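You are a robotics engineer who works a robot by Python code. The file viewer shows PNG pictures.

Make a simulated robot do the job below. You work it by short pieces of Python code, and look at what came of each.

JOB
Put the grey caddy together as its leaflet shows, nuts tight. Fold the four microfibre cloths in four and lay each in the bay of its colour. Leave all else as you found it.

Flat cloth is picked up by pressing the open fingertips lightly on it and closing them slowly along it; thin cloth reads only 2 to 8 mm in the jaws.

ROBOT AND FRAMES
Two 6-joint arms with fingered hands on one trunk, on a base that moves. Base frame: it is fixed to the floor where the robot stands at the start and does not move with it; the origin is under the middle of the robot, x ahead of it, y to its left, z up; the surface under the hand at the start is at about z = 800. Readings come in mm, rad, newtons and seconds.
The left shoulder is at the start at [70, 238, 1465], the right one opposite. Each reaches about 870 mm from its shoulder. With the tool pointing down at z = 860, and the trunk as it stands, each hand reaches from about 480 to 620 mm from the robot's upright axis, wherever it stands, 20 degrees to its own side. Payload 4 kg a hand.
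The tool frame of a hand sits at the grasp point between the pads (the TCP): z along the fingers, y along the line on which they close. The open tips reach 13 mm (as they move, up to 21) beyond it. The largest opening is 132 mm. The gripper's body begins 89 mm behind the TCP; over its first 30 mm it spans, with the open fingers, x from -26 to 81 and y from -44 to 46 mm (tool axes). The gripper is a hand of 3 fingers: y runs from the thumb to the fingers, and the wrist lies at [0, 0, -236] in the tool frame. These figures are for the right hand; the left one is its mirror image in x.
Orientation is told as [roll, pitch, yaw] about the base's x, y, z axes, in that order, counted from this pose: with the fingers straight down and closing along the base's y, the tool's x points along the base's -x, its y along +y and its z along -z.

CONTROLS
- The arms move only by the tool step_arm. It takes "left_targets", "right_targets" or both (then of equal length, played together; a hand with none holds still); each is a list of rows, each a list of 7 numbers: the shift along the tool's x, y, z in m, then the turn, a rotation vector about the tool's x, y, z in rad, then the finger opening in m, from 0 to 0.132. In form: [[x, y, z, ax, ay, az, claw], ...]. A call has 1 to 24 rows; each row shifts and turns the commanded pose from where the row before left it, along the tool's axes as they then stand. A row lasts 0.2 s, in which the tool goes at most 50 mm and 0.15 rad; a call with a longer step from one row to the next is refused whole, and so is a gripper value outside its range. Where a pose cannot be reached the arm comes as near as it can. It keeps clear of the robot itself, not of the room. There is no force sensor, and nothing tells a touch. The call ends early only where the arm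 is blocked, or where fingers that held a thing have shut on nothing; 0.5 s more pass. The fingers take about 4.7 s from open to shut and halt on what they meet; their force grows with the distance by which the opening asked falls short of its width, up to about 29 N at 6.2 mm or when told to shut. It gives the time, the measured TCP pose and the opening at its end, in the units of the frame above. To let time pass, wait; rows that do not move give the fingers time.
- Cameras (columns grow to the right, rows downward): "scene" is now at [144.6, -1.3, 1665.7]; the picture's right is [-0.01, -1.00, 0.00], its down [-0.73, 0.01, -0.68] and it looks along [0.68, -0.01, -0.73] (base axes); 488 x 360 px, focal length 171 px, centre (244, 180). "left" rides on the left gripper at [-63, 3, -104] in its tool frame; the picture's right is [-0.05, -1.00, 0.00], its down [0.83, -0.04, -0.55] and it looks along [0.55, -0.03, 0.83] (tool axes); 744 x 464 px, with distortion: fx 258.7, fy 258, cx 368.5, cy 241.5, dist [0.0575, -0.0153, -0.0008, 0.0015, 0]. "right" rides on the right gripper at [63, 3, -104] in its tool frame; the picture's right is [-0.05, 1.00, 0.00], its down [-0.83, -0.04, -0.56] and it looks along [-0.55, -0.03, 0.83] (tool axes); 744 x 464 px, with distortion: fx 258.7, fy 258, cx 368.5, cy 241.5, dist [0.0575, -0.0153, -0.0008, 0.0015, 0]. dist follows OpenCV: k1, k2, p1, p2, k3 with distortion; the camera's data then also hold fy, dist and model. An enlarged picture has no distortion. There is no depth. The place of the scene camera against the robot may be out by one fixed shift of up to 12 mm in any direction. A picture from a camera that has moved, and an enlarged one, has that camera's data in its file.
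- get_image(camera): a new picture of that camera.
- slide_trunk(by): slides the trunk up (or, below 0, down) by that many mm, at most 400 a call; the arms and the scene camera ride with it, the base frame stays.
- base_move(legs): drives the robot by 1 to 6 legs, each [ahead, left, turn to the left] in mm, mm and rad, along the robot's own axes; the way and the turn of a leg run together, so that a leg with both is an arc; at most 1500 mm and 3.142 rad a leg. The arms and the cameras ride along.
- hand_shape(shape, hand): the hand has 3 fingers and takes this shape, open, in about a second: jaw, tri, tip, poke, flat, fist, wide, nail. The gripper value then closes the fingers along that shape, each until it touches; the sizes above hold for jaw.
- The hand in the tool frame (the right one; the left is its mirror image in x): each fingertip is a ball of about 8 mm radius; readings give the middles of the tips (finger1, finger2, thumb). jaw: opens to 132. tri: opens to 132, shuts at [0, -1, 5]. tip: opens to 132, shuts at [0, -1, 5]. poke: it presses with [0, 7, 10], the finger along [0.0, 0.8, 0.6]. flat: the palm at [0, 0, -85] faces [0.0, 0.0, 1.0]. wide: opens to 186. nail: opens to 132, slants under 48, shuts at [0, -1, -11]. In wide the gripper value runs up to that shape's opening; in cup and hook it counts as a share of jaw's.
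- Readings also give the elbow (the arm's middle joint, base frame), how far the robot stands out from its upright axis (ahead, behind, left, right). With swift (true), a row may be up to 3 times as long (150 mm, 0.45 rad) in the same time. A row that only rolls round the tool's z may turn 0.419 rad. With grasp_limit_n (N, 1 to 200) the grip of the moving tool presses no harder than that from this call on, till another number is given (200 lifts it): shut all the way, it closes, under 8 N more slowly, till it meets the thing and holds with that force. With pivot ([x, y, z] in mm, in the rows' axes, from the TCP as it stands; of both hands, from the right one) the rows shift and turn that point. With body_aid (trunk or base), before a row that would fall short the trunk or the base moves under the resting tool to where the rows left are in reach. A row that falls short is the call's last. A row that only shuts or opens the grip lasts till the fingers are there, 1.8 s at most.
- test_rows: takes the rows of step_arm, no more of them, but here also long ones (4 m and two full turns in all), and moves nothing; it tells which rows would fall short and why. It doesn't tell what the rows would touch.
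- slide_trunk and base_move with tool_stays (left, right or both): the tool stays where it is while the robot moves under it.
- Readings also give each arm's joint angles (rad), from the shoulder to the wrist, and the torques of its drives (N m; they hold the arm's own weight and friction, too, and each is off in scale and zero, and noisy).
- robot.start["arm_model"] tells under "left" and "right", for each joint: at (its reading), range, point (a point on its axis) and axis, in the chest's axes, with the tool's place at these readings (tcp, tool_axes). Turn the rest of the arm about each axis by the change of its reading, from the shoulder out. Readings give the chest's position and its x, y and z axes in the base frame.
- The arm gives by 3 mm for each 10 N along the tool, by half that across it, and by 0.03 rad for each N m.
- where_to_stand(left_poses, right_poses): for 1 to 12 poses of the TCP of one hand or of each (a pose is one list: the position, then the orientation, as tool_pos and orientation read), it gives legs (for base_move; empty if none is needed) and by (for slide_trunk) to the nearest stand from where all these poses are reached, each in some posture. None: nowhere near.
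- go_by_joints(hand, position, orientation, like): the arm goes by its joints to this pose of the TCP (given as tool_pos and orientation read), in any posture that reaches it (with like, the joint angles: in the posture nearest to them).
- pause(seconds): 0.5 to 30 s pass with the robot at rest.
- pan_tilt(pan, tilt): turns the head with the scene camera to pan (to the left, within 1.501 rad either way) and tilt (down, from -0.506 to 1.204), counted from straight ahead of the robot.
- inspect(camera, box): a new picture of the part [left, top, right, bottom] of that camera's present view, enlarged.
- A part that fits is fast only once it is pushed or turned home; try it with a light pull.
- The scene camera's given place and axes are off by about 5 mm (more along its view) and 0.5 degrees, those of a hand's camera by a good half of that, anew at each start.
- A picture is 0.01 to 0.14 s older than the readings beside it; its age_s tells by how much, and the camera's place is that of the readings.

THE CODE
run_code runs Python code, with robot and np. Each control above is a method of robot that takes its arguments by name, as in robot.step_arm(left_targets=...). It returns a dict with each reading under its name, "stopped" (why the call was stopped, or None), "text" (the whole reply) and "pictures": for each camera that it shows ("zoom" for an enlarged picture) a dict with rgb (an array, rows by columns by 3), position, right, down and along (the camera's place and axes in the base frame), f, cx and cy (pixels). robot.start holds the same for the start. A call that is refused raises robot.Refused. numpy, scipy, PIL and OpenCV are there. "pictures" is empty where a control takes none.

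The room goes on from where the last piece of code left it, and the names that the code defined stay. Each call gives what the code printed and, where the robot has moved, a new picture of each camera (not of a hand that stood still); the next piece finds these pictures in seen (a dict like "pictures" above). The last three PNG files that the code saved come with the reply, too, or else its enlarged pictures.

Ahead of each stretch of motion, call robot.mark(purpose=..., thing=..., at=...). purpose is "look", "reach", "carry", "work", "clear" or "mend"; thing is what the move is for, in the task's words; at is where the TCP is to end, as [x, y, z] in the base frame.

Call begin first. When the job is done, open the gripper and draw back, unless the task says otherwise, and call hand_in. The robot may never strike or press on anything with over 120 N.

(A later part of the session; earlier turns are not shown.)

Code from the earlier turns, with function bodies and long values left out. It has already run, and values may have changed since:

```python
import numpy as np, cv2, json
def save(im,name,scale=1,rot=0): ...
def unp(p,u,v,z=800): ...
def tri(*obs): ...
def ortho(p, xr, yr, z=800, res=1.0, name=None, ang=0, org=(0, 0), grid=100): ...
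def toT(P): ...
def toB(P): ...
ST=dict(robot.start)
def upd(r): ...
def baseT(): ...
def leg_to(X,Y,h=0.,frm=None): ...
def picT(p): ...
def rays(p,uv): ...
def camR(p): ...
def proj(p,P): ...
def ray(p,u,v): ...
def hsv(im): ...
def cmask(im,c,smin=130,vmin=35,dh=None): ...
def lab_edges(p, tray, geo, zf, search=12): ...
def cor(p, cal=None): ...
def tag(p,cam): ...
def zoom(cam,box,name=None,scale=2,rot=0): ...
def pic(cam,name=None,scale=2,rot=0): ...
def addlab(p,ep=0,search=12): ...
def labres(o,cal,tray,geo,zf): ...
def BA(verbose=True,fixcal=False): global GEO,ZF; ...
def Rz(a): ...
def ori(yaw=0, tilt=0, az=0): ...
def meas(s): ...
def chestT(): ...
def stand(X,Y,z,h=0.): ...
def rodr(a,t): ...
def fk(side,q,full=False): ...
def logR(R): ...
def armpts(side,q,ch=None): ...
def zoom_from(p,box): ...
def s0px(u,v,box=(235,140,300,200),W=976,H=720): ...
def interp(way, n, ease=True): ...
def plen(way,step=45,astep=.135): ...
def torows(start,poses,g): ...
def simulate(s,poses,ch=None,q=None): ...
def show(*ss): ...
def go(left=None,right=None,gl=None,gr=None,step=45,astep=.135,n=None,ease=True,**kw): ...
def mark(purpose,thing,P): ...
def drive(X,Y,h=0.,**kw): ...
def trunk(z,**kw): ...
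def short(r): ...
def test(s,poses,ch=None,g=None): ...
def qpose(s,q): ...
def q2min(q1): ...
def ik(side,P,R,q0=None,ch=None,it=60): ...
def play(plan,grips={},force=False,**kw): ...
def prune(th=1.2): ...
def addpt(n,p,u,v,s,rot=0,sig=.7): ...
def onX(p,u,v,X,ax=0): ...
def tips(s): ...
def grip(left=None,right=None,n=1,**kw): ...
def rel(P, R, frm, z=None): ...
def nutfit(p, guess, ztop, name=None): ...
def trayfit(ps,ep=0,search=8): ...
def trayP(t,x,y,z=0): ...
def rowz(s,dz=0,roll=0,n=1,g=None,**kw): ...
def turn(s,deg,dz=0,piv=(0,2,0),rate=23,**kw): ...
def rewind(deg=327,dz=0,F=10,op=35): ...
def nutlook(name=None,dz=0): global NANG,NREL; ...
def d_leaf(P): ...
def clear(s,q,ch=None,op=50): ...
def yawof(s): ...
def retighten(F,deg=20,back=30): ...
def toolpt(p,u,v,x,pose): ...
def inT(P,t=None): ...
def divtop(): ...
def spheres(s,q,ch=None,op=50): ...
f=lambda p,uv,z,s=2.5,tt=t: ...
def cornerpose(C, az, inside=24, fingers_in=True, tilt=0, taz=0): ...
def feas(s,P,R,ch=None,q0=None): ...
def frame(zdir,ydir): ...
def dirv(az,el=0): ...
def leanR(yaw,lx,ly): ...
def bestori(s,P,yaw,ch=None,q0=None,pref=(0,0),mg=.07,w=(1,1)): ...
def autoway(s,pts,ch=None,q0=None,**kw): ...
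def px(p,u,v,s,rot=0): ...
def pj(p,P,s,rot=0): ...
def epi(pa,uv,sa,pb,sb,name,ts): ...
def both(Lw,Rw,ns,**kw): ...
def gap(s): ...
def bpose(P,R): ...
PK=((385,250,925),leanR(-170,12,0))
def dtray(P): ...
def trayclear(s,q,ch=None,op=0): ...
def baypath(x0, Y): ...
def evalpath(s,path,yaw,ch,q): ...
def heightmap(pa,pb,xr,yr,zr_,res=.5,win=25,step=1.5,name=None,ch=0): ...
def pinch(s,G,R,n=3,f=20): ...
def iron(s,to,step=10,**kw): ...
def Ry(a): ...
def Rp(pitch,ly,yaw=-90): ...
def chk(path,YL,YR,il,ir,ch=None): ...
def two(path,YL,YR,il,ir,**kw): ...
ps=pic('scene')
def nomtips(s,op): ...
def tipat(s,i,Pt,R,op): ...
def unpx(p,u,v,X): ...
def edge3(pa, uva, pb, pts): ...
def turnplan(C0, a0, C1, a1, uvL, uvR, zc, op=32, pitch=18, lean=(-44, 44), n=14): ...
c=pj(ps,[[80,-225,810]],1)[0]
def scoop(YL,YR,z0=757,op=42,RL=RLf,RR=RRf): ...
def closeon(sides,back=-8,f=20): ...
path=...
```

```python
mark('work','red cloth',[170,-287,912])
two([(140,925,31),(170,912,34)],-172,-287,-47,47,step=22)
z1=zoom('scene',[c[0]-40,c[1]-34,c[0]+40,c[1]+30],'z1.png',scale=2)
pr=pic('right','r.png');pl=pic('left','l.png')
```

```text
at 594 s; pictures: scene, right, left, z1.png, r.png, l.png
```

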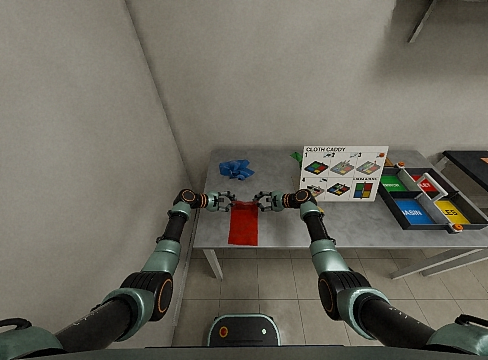

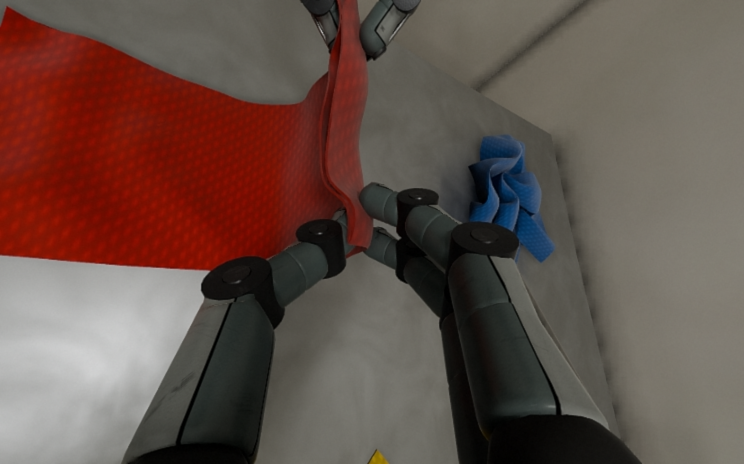

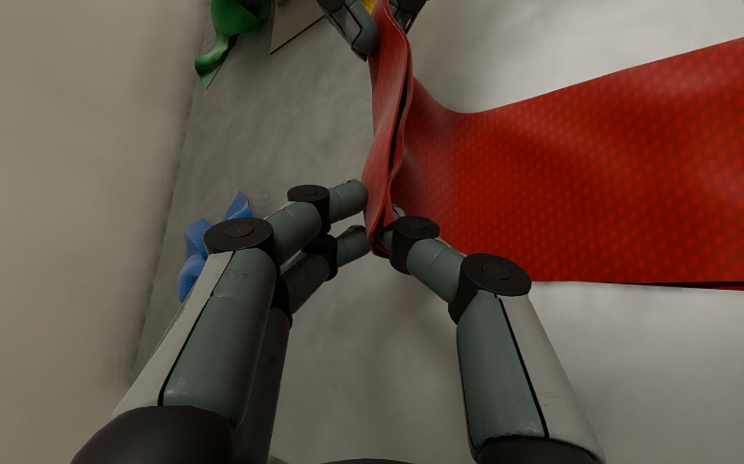

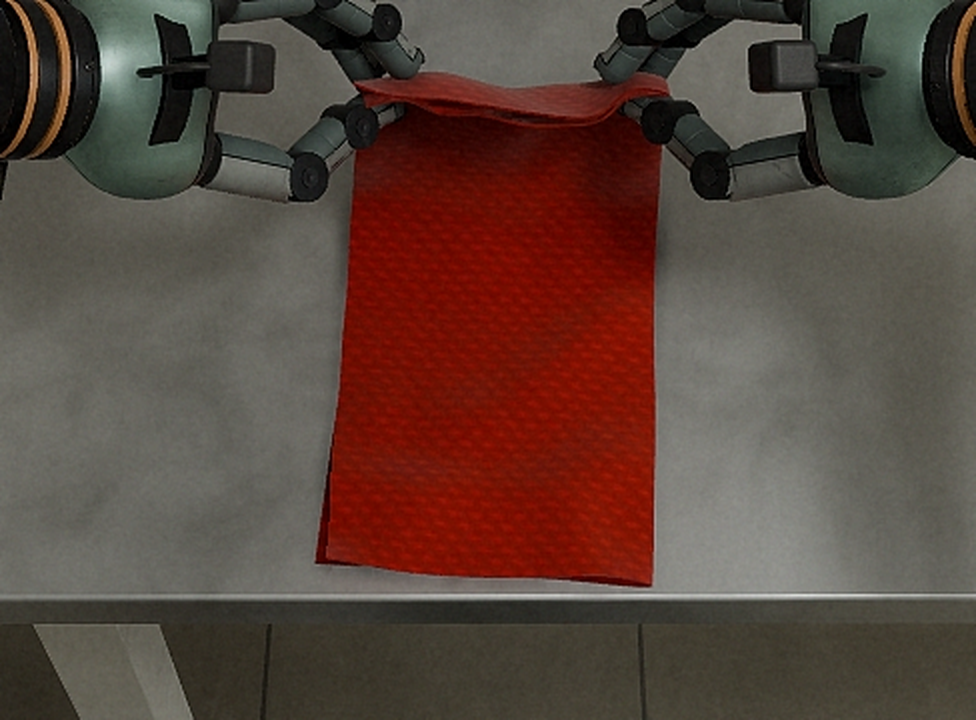

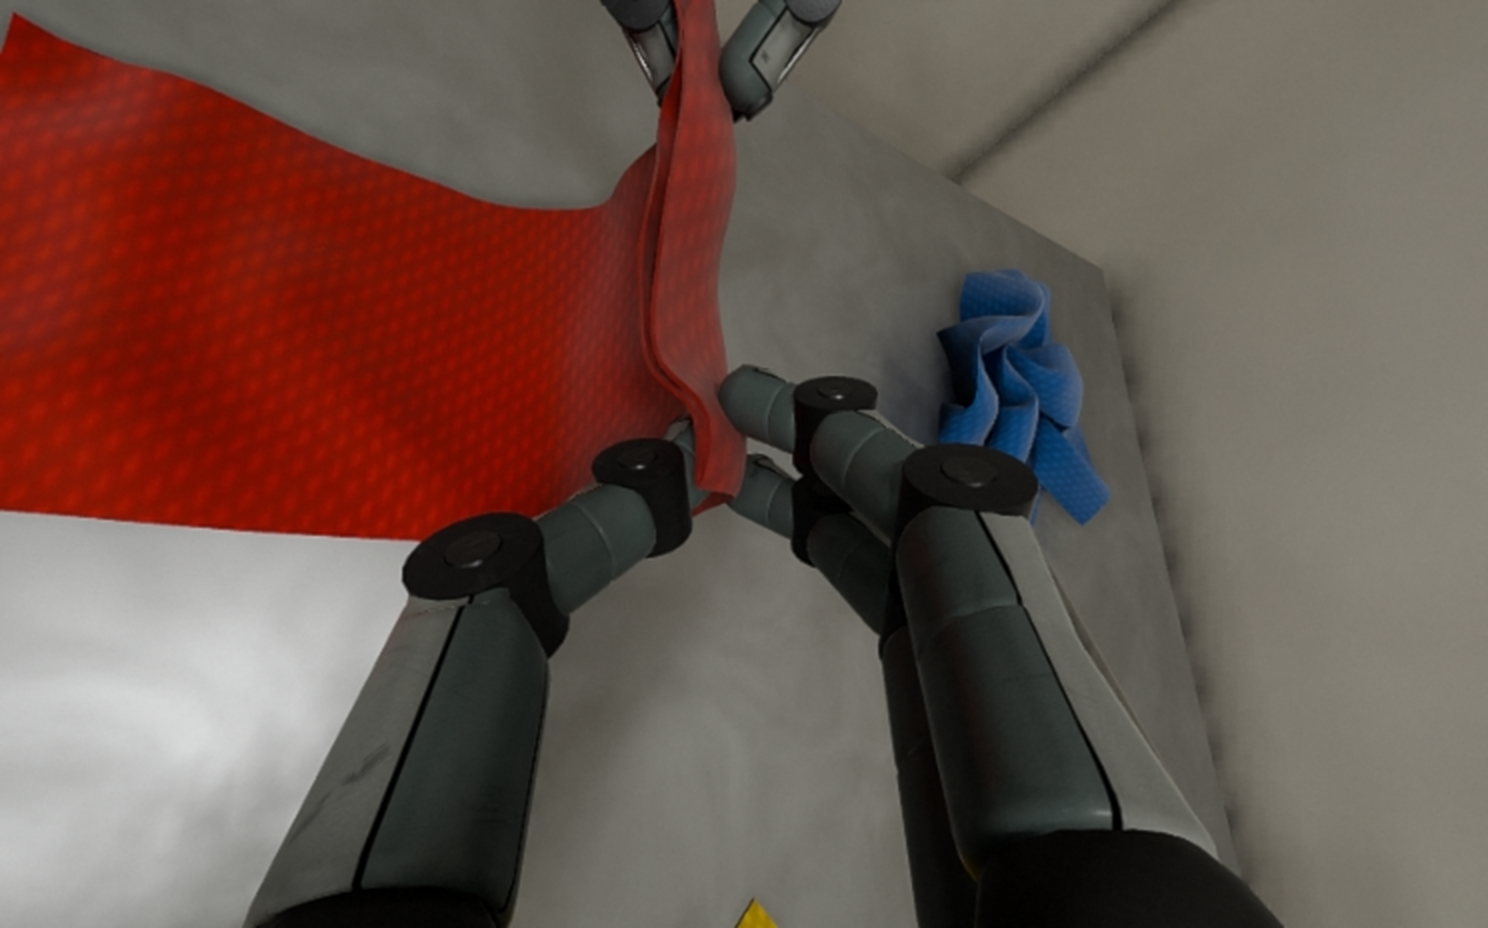

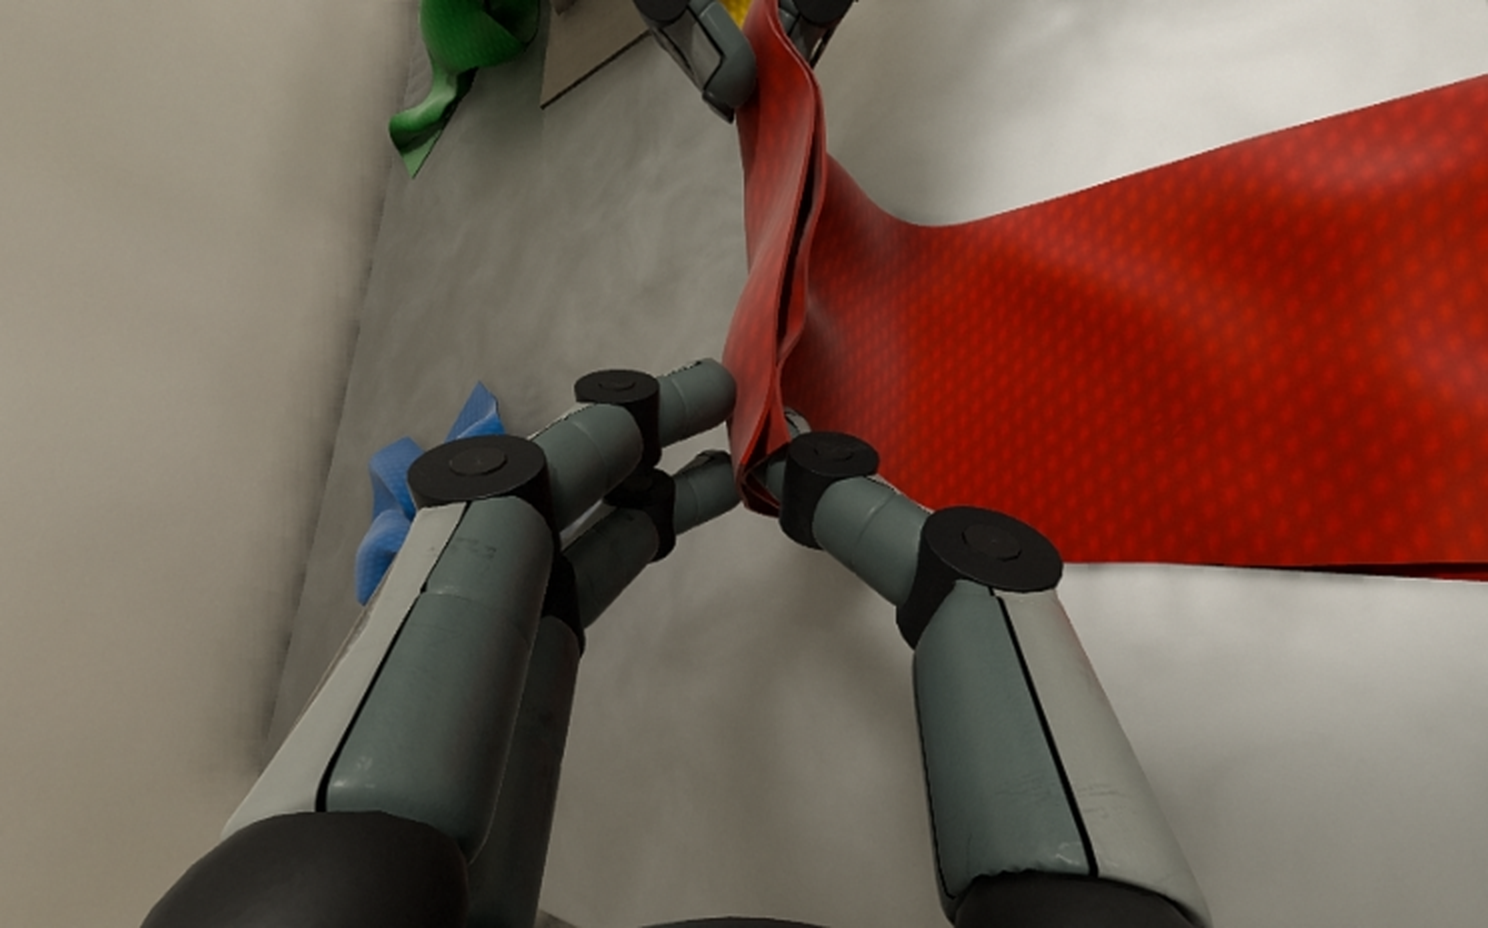

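```python
eL=unp(*px(z1,320,561,2),803);eR=unp(*px(z1,652,583,2),803);print(eL,eR)
def foldback(eL,eR,mL,mR,lean,zend=829,step=24):
    # eL,eR: free corners; mL,mR: (ahead, inward) margins of the pinches
    PL0,PR0=meas('left')[0],meas('right')[0]
    TL=np.array([eL[0]+mL[0],eL[1]-mL[1]]);TR=np.array([eR[0]+mR[0],eR[1]+mR[1]])
    prof=[(108,905,38),(70,880,44),(30,850,52),(0,zend,58)]
    Lw=[([TL[0]+dx,PL0[1]+(TL[1]-PL0[1])*min(1,(k+1)/3),z],Rp(p,-lean)) for k,(dx,z,p) in enumerate(prof)]
    Rw=[([TR[0]+dx,PR0[1]+(TR[1]-PR0[1])*min(1,(k+1)/3),z],Rp(p,lean)) for k,(dx,z,p) in enumerate(prof)]
    go(left=Lw,right=Rw,step=step);show();print(gap('left'),gap('right'))
mid=(eL[1]+eR[1])/2
mark('work','red cloth',[eR[0]+14,mid-58,831])
foldback(eL,eR,(14,eL[1]-mid-58),(14,mid-58-eR[1]),46,831)
z1=zoom('scene',[c[0]-36,c[1]-26,c[0]+36,c[1]+28],'z1.png',scale=2)
pr=pic('right','r.png');pl=pic('left','l.png')
```

```text
[   7.5 -151.6  803. ] [  -1.6 -287.1  803. ]
left [  20.8 -162.   830.9] rpy [  66.4  -22.2 -131.1] grip 0.0 q [-0.16, -0.02, 1.3, 1.43, -0.81, -1.4]
right [  12.7 -276.6  830.5] rpy [ 66.1  22.3 -49.3] grip 0.0 q [-0.19, -0.04, 1.33, 1.41, -0.79, -1.39]
[20.5 17.1 14.5] [18.4 16.3 12.4]
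at 597 s; pictures: scene, right, left, z1.png, r.png, l.png
```

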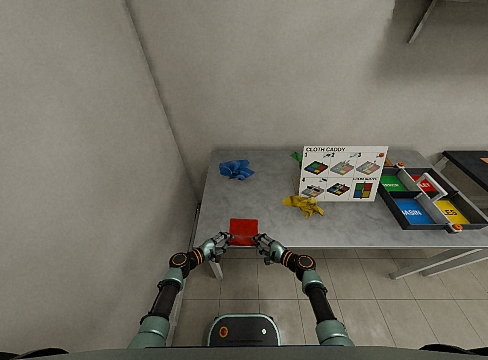

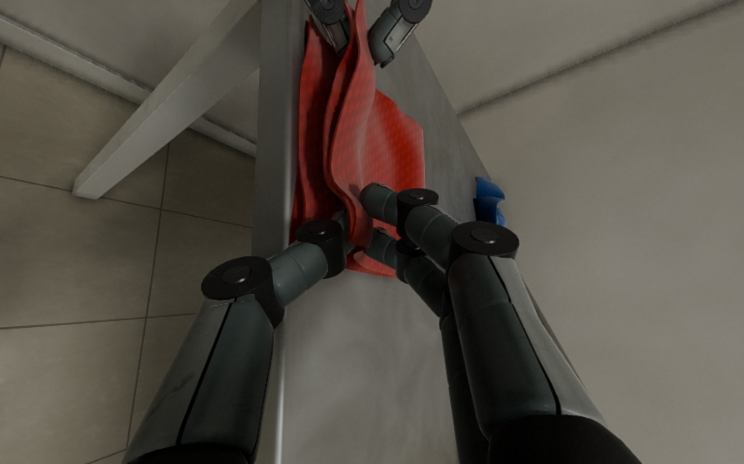

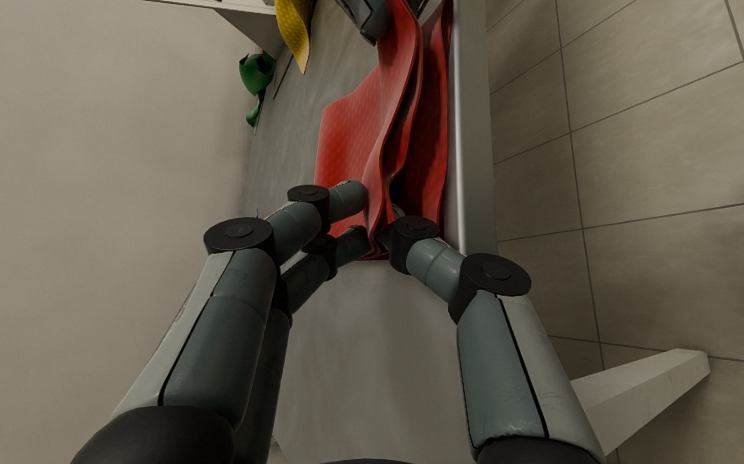

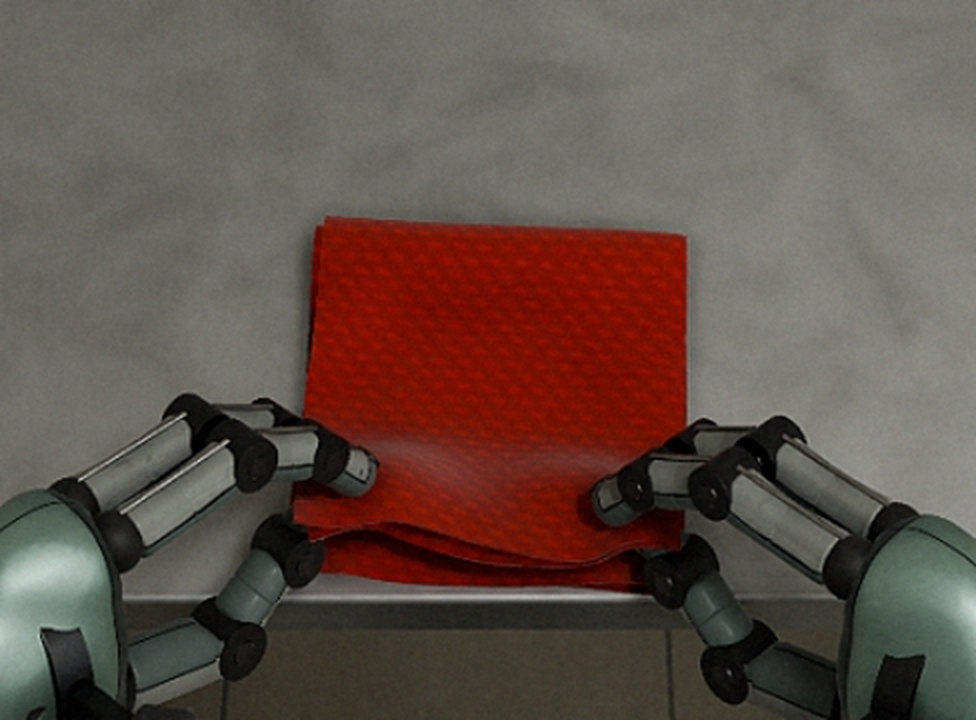

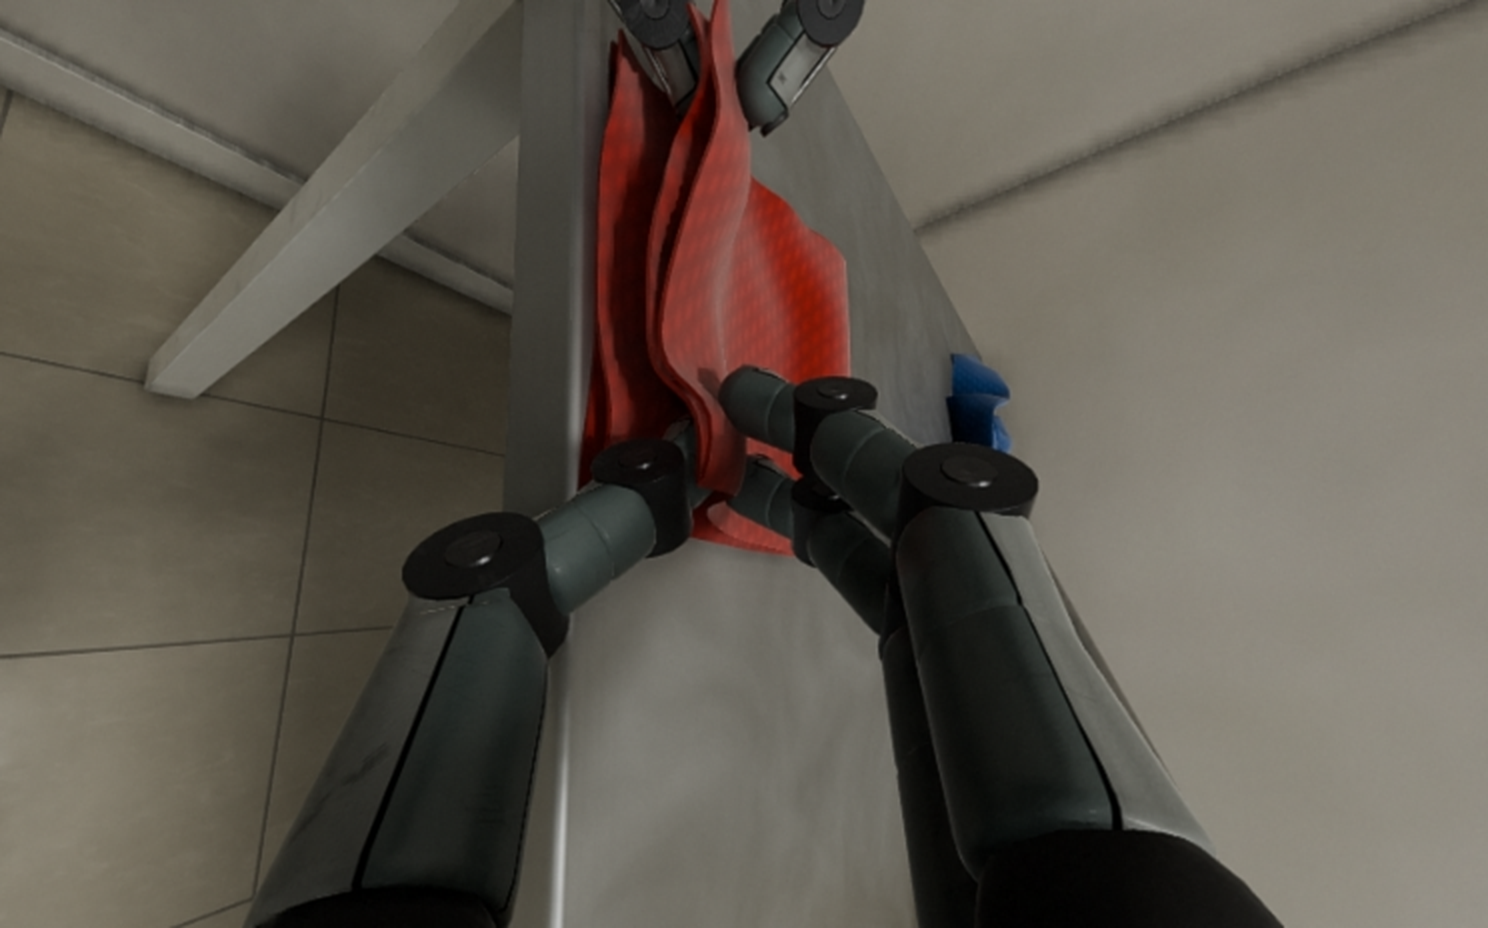

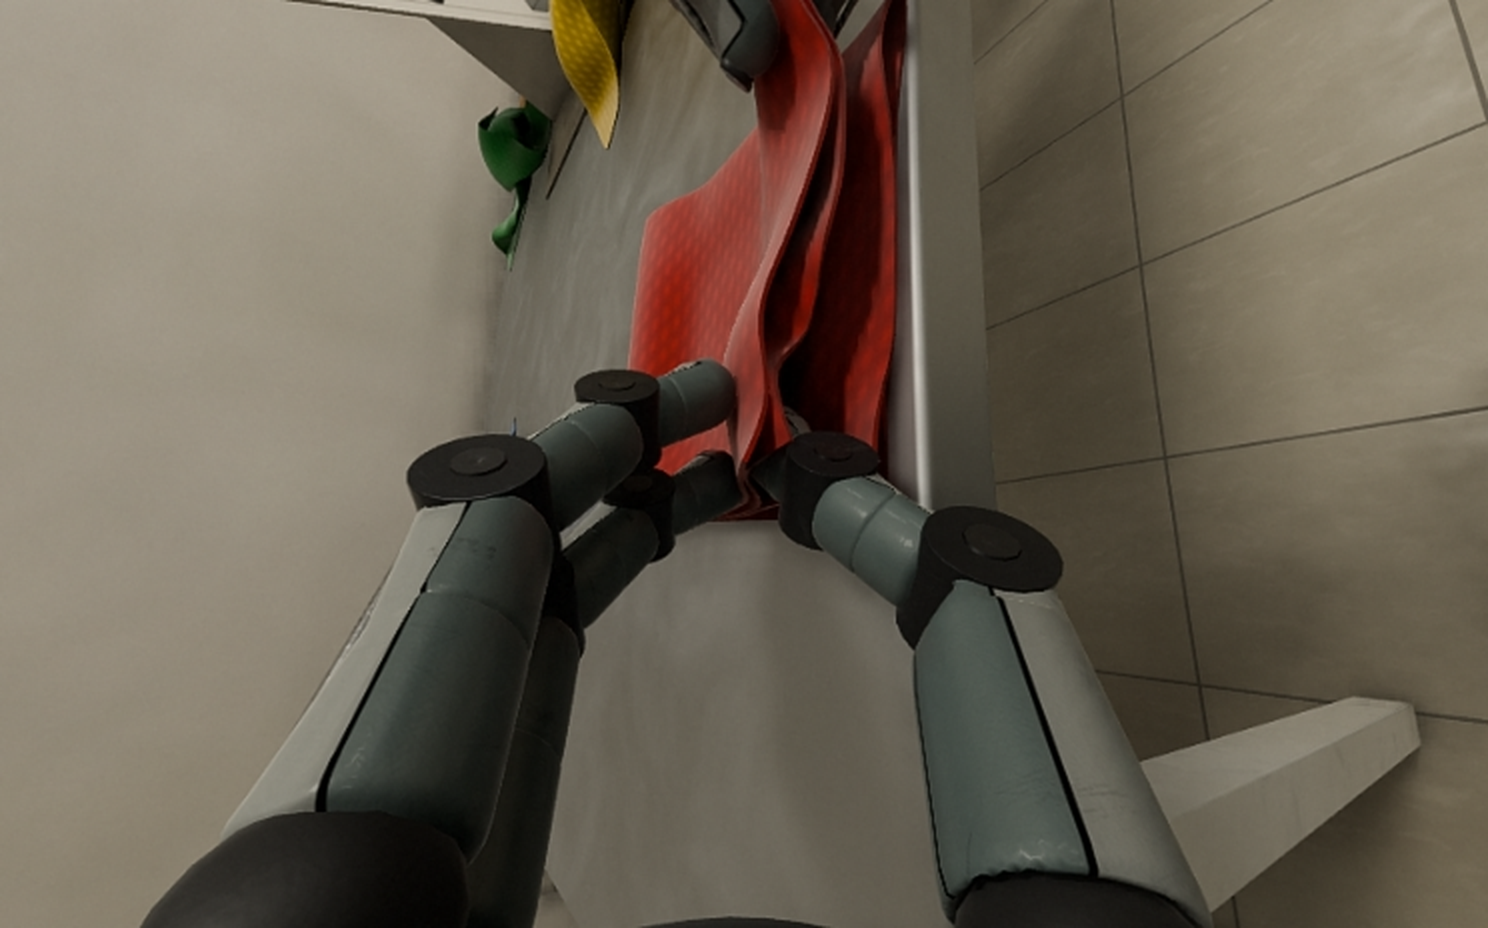

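```python
def letgo(lean,dx=-2):
    PL0,PR0=meas('left')[0],meas('right')[0]
    go(left=[(PL0+[dx,0,4],Rp(55,-lean))],right=[(PR0+[dx,0,4],Rp(55,lean))],n=3,gl=[6,11,16],gr=[6,11,16])
    go(left=[(PL0+[-14,24,7],Rp(50,-lean)),(PL0+[-15,32,40],Rp(40,-lean+2))],right=[(PR0+[-14,-24,7],Rp(50,lean)),(PR0+[-15,-32,40],Rp(40,lean-2))],n=4,gl=20,gr=20)
mark('clear','red cloth',meas('right')[0]+[-15,-32,40])
letgo(46)
z1=zoom('scene',[c[0]-36,c[1]-26,c[0]+36,c[1]+28],'z1.png',scale=2)
```

```text
at 600 s; pictures: scene, right, left, z1.png
```

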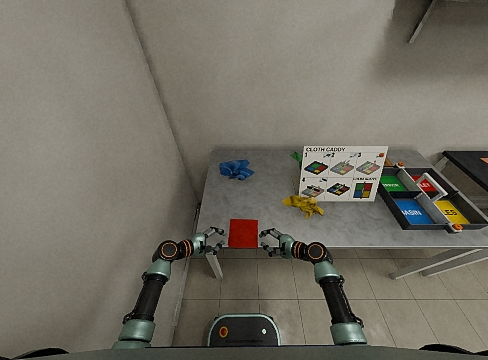

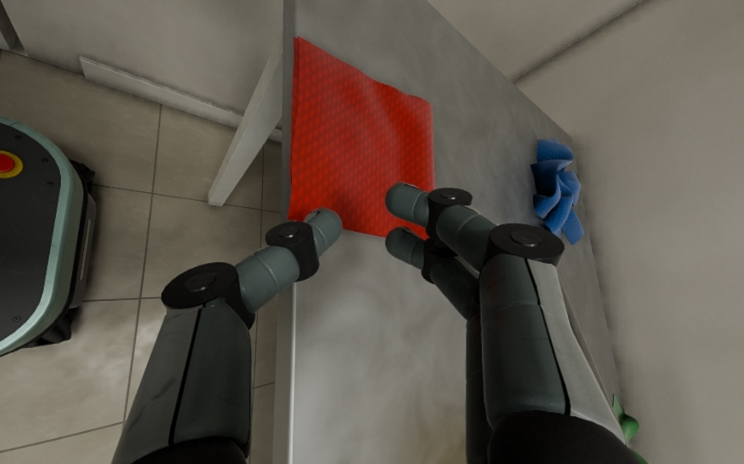

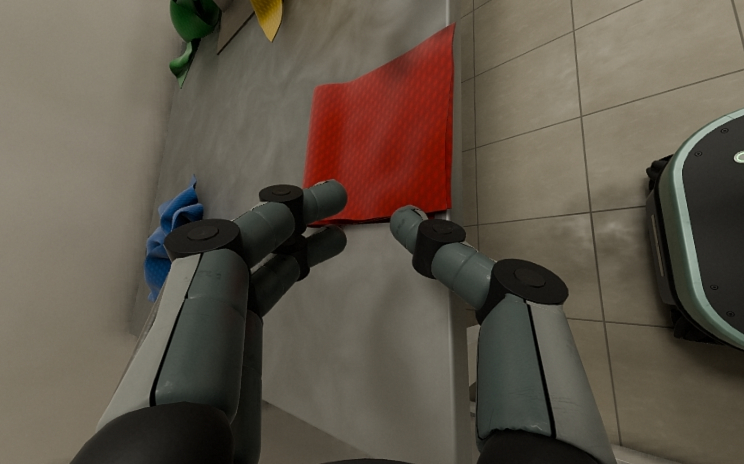

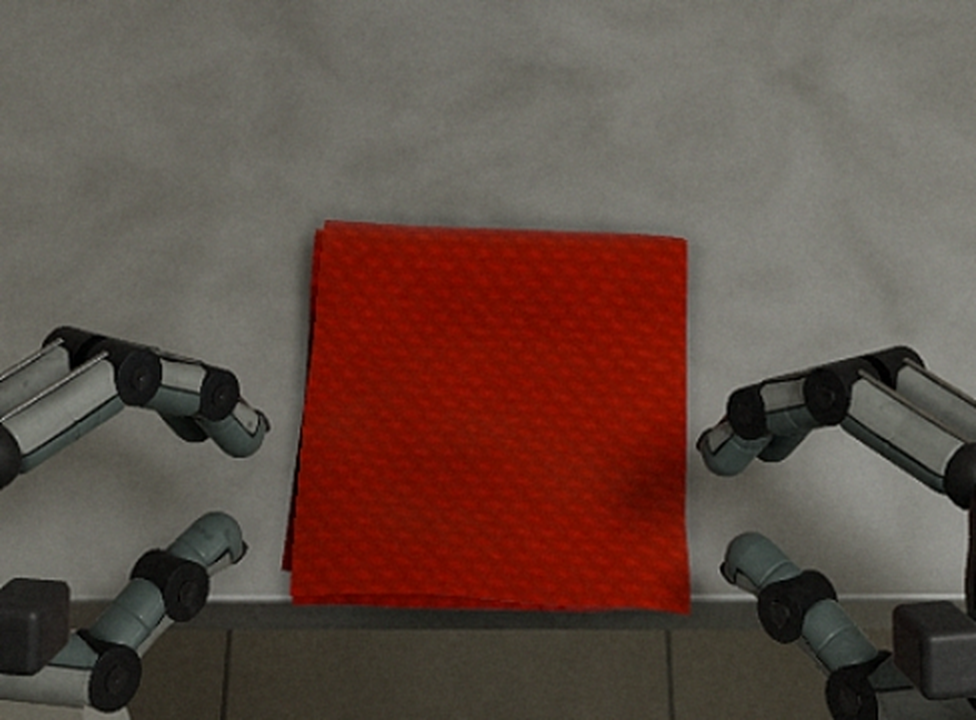

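```python
Q=np.array([unp(*px(z1,*uv,2),z) for uv,z in[((283,569),802),((293,603),807),((690,612),807),((687,239),808),((325,221),808)]]);print(Q)
print(PK,baseT())
b=baseT()
for h in (15,20,25):
    ch=stand(b[0],b[1],1400,np.radians(h))
    print(h,[round(feas('right',P,R,ch)[0],2) for P,R in[([-66,-222,790],Rp(72,0)),([-5,-222,786],Rp(72,0)),([-20,-222,812],Rp(72,0)),([-20,-230,900],Rp(45,0)),([0,-260,990],Rp(10,0))]])
```

```text
[[   3.3 -149.5  802. ]
 [ -10.2 -154.1  807. ]
 [ -13.4 -288.8  807. ]
 [ 126.2 -295.4  808. ]
 [ 133.9 -157.9  808. ]]
((385, 250, 925), array([[ 1. ,  0.2,  0.2],
       [ 0.2, -1. ,  0. ],
       [ 0.2,  0. , -1. ]])) [-441.2 -227.7    0. ]
15 [-1.3, -1.12, -1.26, -2.38, -1.96]
20 [-1.17, -0.93, -1.09, -2.09, -1.18]
25 [-1.04, -0.74, -0.92, -1.79, -0.35]
at 600 s; pictures: none, as the robot has not moved
```

```python
for ly in (0,12,20):
  for Y in (-340,-380,-410):
    q=None;out=[]
    for P,p in[([-66,Y,790],72),([-5,Y,786],72),([-20,Y,812],72),([-15,Y,900],45),([20,Y,985],10)]:
        m,q=feas('right',P,Rp(p,ly),None,q);out.append(round(m,2))
    print(ly,Y,out)
ch=stand(-138,-1131,1410,np.radians(10));x0=268
for ly in (0,12):
    q=None;out=[]
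    for P,p in[((215,-1284,985),12),((280,-1284,960),5),((330,-1284,915),0),((370,-1284,870),-5),((398,-1284,832),-12)]:
        m,q=feas('right',P,Rp(p,ly),ch,q);out.append((round(m,2),trayclear('right',q,ch,0)))
    print(ly,out)
```

```text
0 -340 [-0.44, -0.38, -0.5, -1.54, -1.92]
0 -380 [-0.02, -0.01, -0.04, -0.83, -0.97]
0 -410 [0.05, 0.05, 0.04, -0.26, -0.24]
12 -340 [0.0, 0.01, -0.01, -0.63, -0.72]
12 -380 [0.09, 0.1, 0.09, 0.01, 0.02]
12 -410 [0.16, 0.16, 0.16, 0.15, 0.11]
20 -340 [0.07, 0.08, 0.07, -0.02, -0.01]
20 -380 [0.16, 0.16, 0.16, 0.16, 0.15]
20 -410 [0.23, 0.23, 0.23, 0.3, 0.18]
0 [(-0.58, (111, 'divider', 'finger')), (0.07, (67, 'handle', 'finger')), (0.15, (61, 'divider', 'finger')), (0.18, (42, 'handle', 'cam')), (0.24, (4, 'farwall', 'finger'))]
12 [(0.1, (76, 'handle', 'finger')), (0.18, (67, 'handle', 'finger')), (0.23, (61, 'divider', 'finger')), (0.3, (52, 'farwall', 'finger')), (0.32, (1, 'farwall', 'finger'))]
at 600 s; pictures: none, as the robot has not moved
```

```python
def twopt(s,ly,op):
    t=nomtips(s,op)
    f=lambda p:(Rp(p,ly)@t[2])[2]-(Rp(p,ly)@t[1])[2]
    from scipy.optimize import brentq
    return brentq(f,-10,40)
def parkL():
    P,R=bpose(*PK);return P+[0,0,ST['chest position'][2]-1340],R
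op=60;ly=48;p=twopt('right',ly,op);R0=Rp(p,ly);print(p)
t0=np.array([42,-232,813.5]);G0=tipat('right',2,t0,R0,op);print(G0+nomtips('right',op)@R0.T)
R1=Rz(np.radians(3))@R0;t1=t0+[-28,-178,0];G1=tipat('right',2,t1,R1,op)
print(feas('right',G0,R0)[0],feas('right',G1,R1)[0],clear('right',feas('right',G1,R1)[1]),feas('left',*parkL())[0])
mark('work','red cloth',G1)
go(left=[([-10,-70,920],leanR(-120,25,-22)),parkL()],right=[(G0+[-15,-25,48],Rp(p+10,ly)),(G0+[0,0,16],R0)],gr=op,gl=20)
go(right=[(G0,R0)],n=2);print(tips('right'))
go(right=[(G1,R1)],step=24);print(tips('right'))
c2=pj(ps,[[30,-400,800]],1)[0]
z1=zoom('scene',[c2[0]-40,c2[1]-30,c2[0]+40,c2[1]+30],'z1.png',scale=2)
```

```text
7.0517523506909185
[[ 117.9 -223.2  831.2]
 [ 120.1 -239.3  813.5]
 [  42.  -232.   813.5]]
0.09816675969595123 0.40818225161067695 leaflet 153 (finger) wall 585 (finger) 0.10579507980318215
[[ 116.5 -224.2  831.9]
 [ 120.1 -239.8  813.9]
 [  42.6 -232.4  813.3]]
[[  87.7 -397.6  831.3]
 [  91.9 -413.   813.1]
 [  14.2 -409.5  813.4]]
at 606 s; pictures: scene, right, left, z1.png
```

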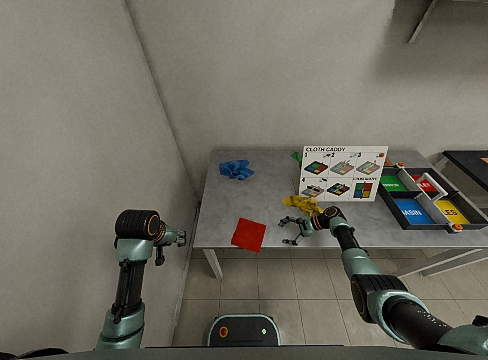

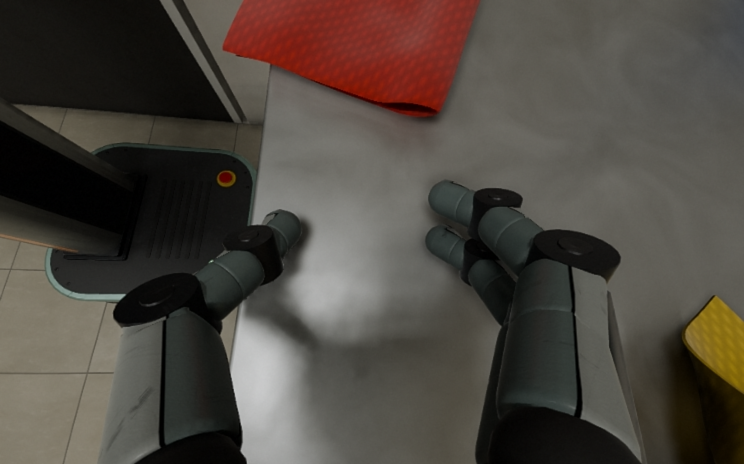

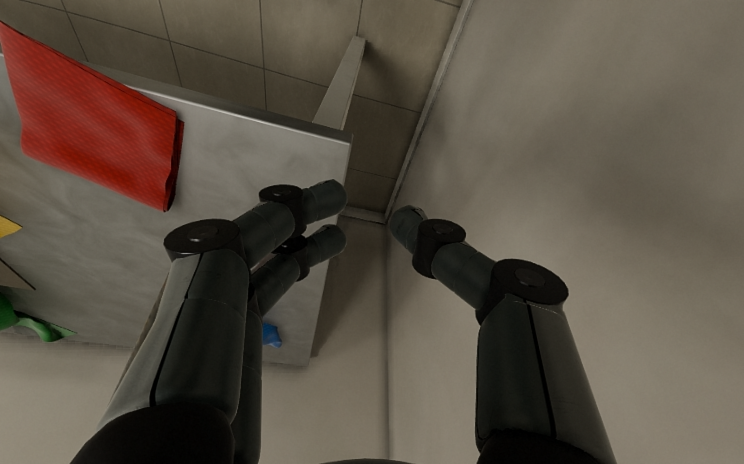

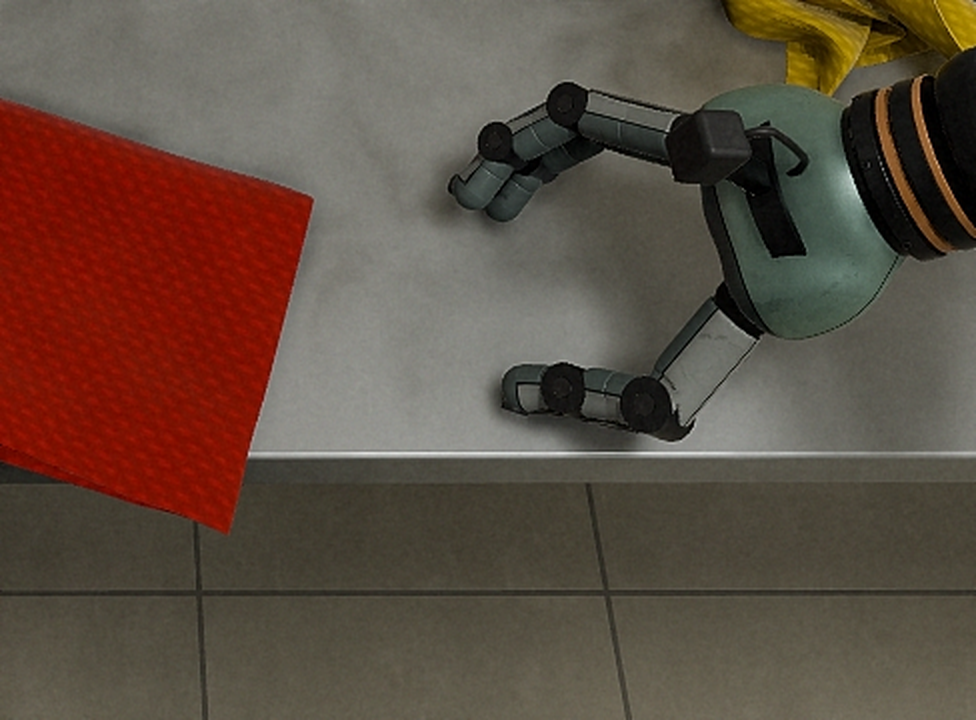

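```python
z1=zoom('scene',[c[0]-32,c[1]-24,c[0]+40,c[1]+30],'z1.png',scale=2)
zl=zoom('left',[0,10,200,220],'zl.png',scale=2)
```

```text
at 606 s; pictures: z1.png, zl.png
```

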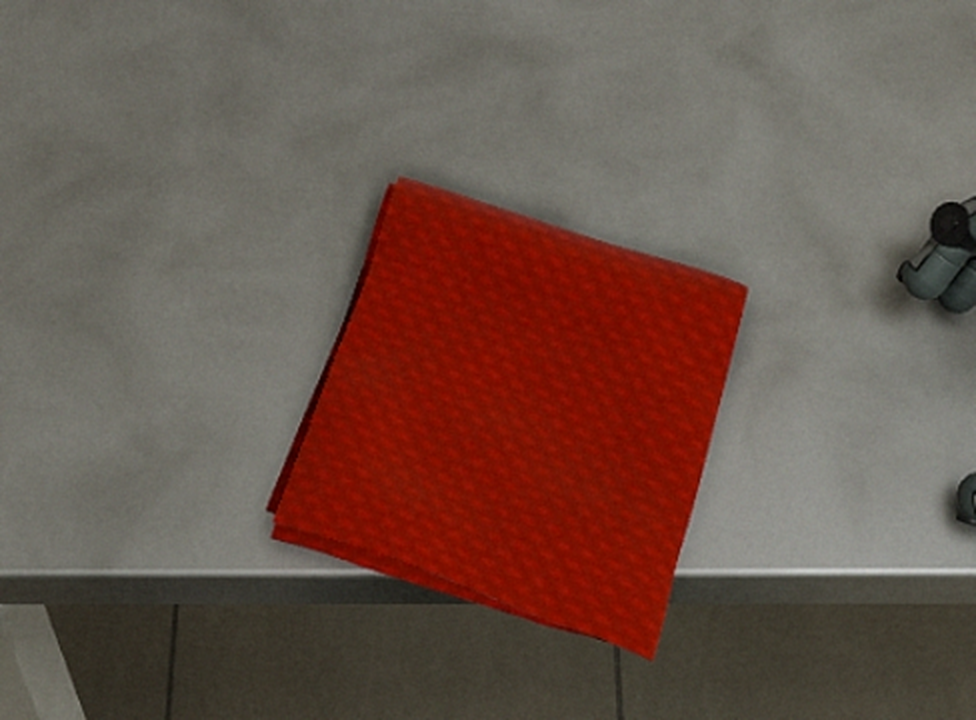

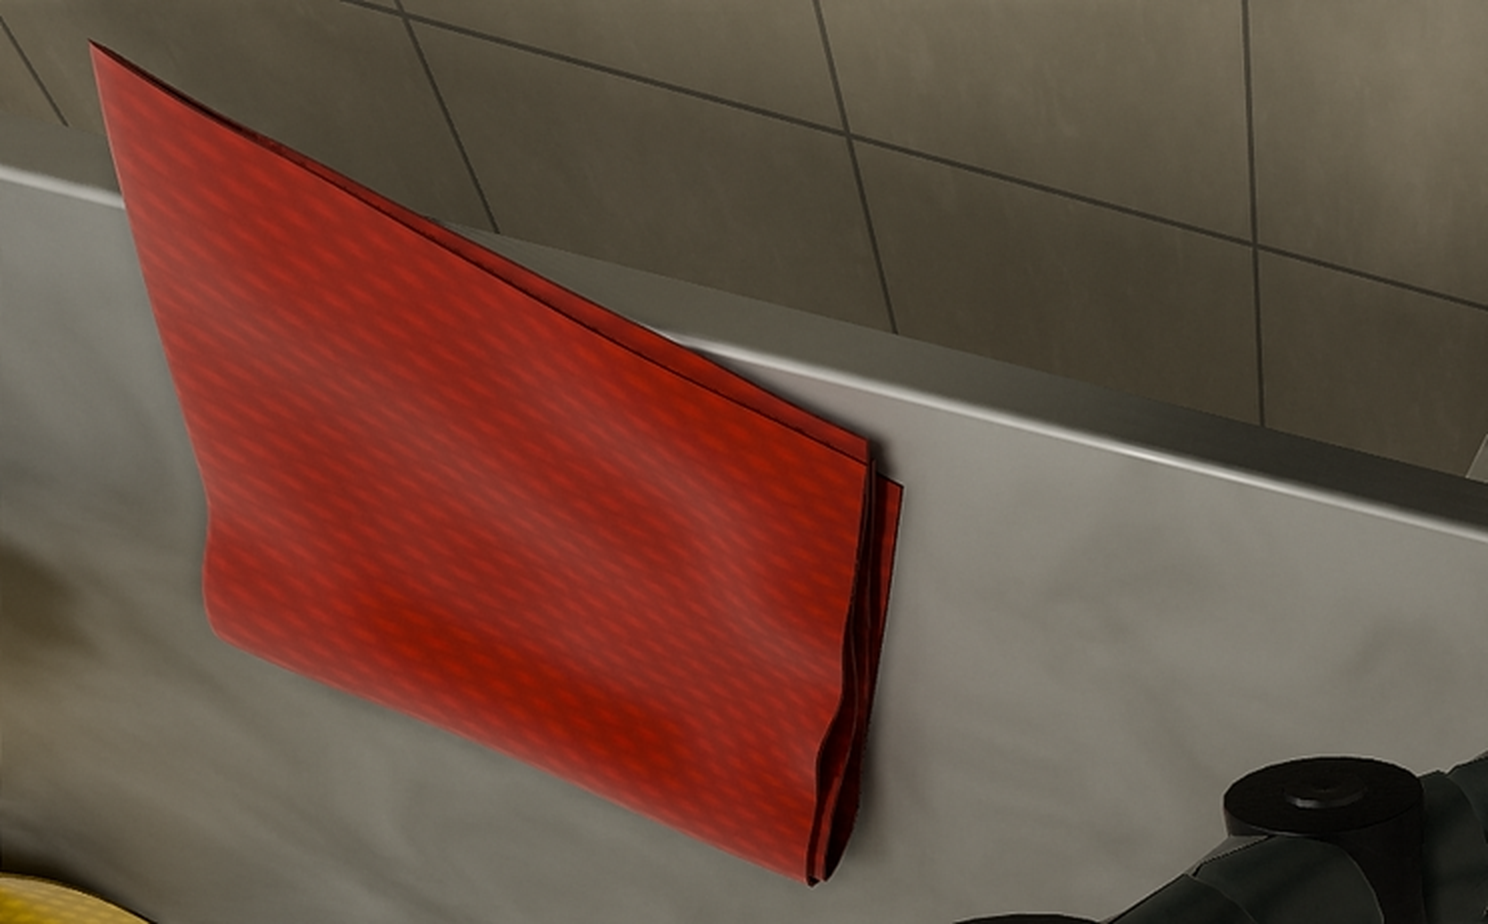

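```python
def packet(p,uvs,z=806):
    Q=np.array([unp(*px(p,*uv,2),z) for uv in uvs])  # nearL, nearR, farR, farL
    ax=(Q[2]+Q[3]-Q[0]-Q[1])/2;e=(Q[0]+Q[3]-Q[1]-Q[2])/2
    a=(np.degrees(np.arctan2(ax[1],ax[0]))+np.degrees(np.arctan2(e[1],e[0]))-90)/2
    print(np.round(Q[:,:2]).tolist(),'centre',Q.mean(0),'angle',round(a,1),'size',round(np.linalg.norm(ax)),round(np.linalg.norm(e)));return Q.mean(0),a,np.linalg.norm(ax)
C0,a0,Lp=packet(z1,[(272,538),(654,659),(747,289),(399,178)])
def slidepose(C,a,ly,op=44,zc=810,off=(5,-10)):
    R=Rz(np.radians(a))@Rp(twopt('right',ly,op),ly);t=nomtips('right',op)@R.T
    return np.r_[C[:2]+(Rz(np.radians(a))@[off[0],off[1],0])[:2],zc]-(t[1]+t[2])/2,R
S0=slidepose(C0,a0,48);S1=slidepose(np.array([-40+Lp/2,-402]),0,48)
print(feas('right',*S0)[0],feas('right',*S1)[0],S1[0]+nomtips('right',44)@S1[1].T)
```

```text
[[4.0, -165.0], [-37.0, -294.0], [96.0, -336.0], [142.0, -207.0]] centre [  51.5 -250.3  806. ] angle -17.9 size 142 136
0.0731135257515958 0.4123668497748356 [[  64.4 -399.6  827.6]
 [  67.2 -415.6  810. ]
 [   4.9 -408.4  810. ]]
at 606 s; pictures: none, as the robot has not moved
```

```python
mark('mend','red cloth',S1[0])
go(right=[(meas('right')[0]+[0,25,35],S0[1]),(S0[0]+[0,-12,36],S0[1]),(S0[0]+[0,0,14],S0[1])],gr=44)
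go(right=[S0],n=2);print(tips('right'))
go(right=[S1],step=22);print(tips('right'))
z1=zoom('scene',[c2[0]-40,c2[1]-30,c2[0]+40,c2[1]+30],'z1.png',scale=2)
```

```text
[[  83.  -257.6  829.3]
 [  80.  -274.1  812.2]
 [  24.5 -249.2  813. ]]
[[  65.  -398.4  829.5]
 [  67.3 -414.9  812.4]
 [   6.9 -408.2  812.6]]
at 611 s; pictures: scene, right, z1.png
```

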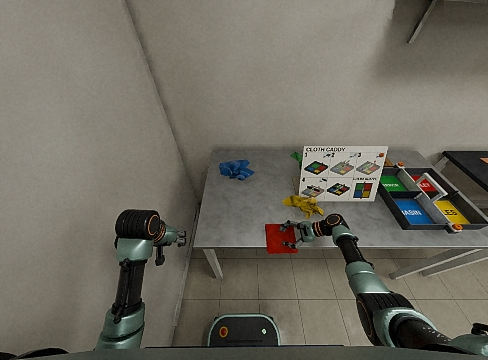

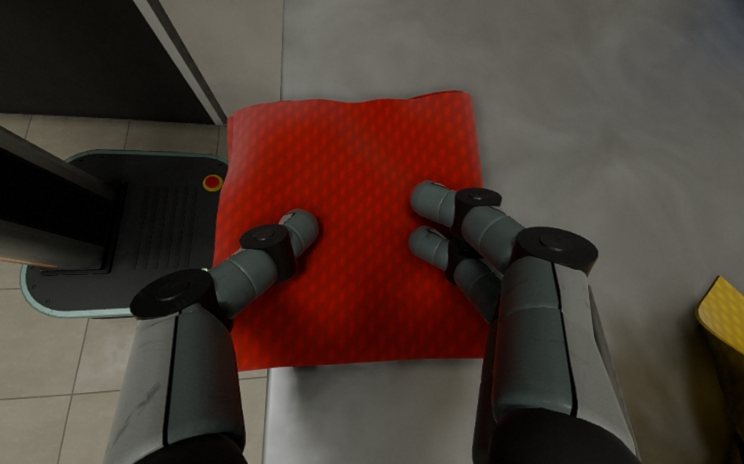

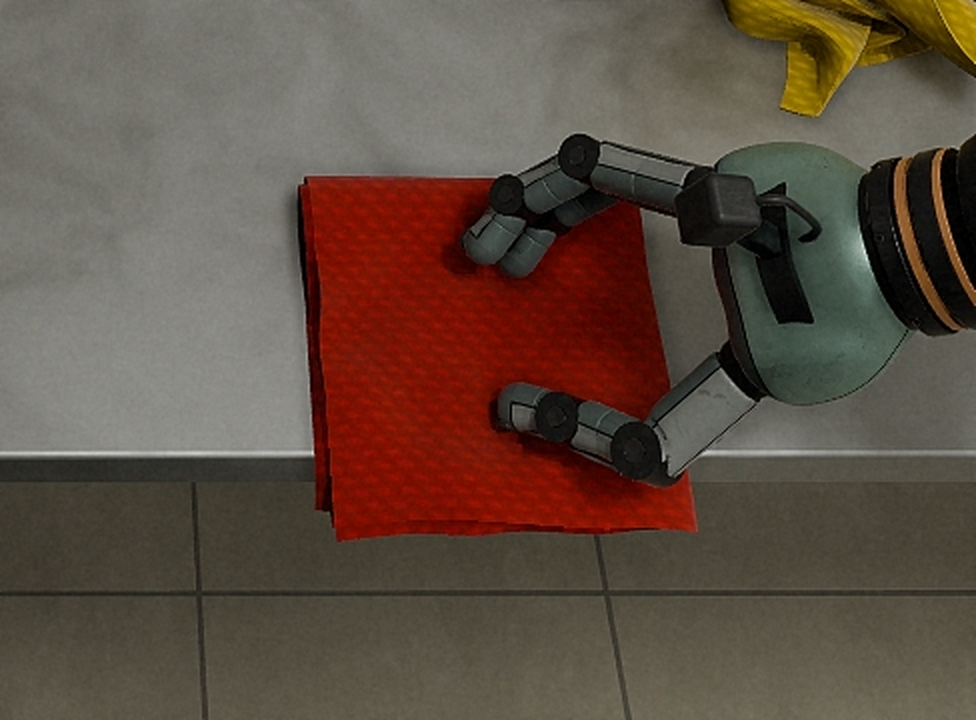

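```python
print(unp(*px(z1,304,177,2),807),unp(*px(z1,338,541,2),800),unp(*px(z1,696,531,2),800),unp(*px(z1,317,510,2),797))
Rk=Rp(72,12);Yk=-403
mark('reach','red cloth',[-16,Yk,814])
P0=meas('right')[0]
go(right=[(P0+[-4,-4,28],Rp(14,44)),([-30,Yk-20,858],Rp(40,28)),([-62,Yk-8,832],Rp(62,16)),(tipat('right',2,(-62,Yk-6,762),Rk,42),Rk)],gr=42)
zr=zoom('right',[250,60,490,300],'zr.png',scale=2)
play({'right':[(tipat('right',2,p,Rk,42),Rk) for p in[(-45,Yk-3,757),(-28,Yk,756),(-16,Yk,758),(-18,Yk,767),(-18.5,Yk,778),(-19,Yk,787)]]})
print(tips('right')[2])
z1=zoom('scene',[c2[0]-40,c2[1]-24,c2[0]+40,c2[1]+36],'z1.png',scale=2)
z2=zoom('right',[250,60,490,300],'z2.png',scale=2)
```

```text
[ 105.6 -332.9  807. ] [ -38.1 -333.9  800. ] [ -34.6 -467.5  800. ] [ -25.9 -327.5  797. ]
[ -19.3 -402.5  787.9]
at 615 s; pictures: scene, right, zr.png, z1.png, z2.png
```

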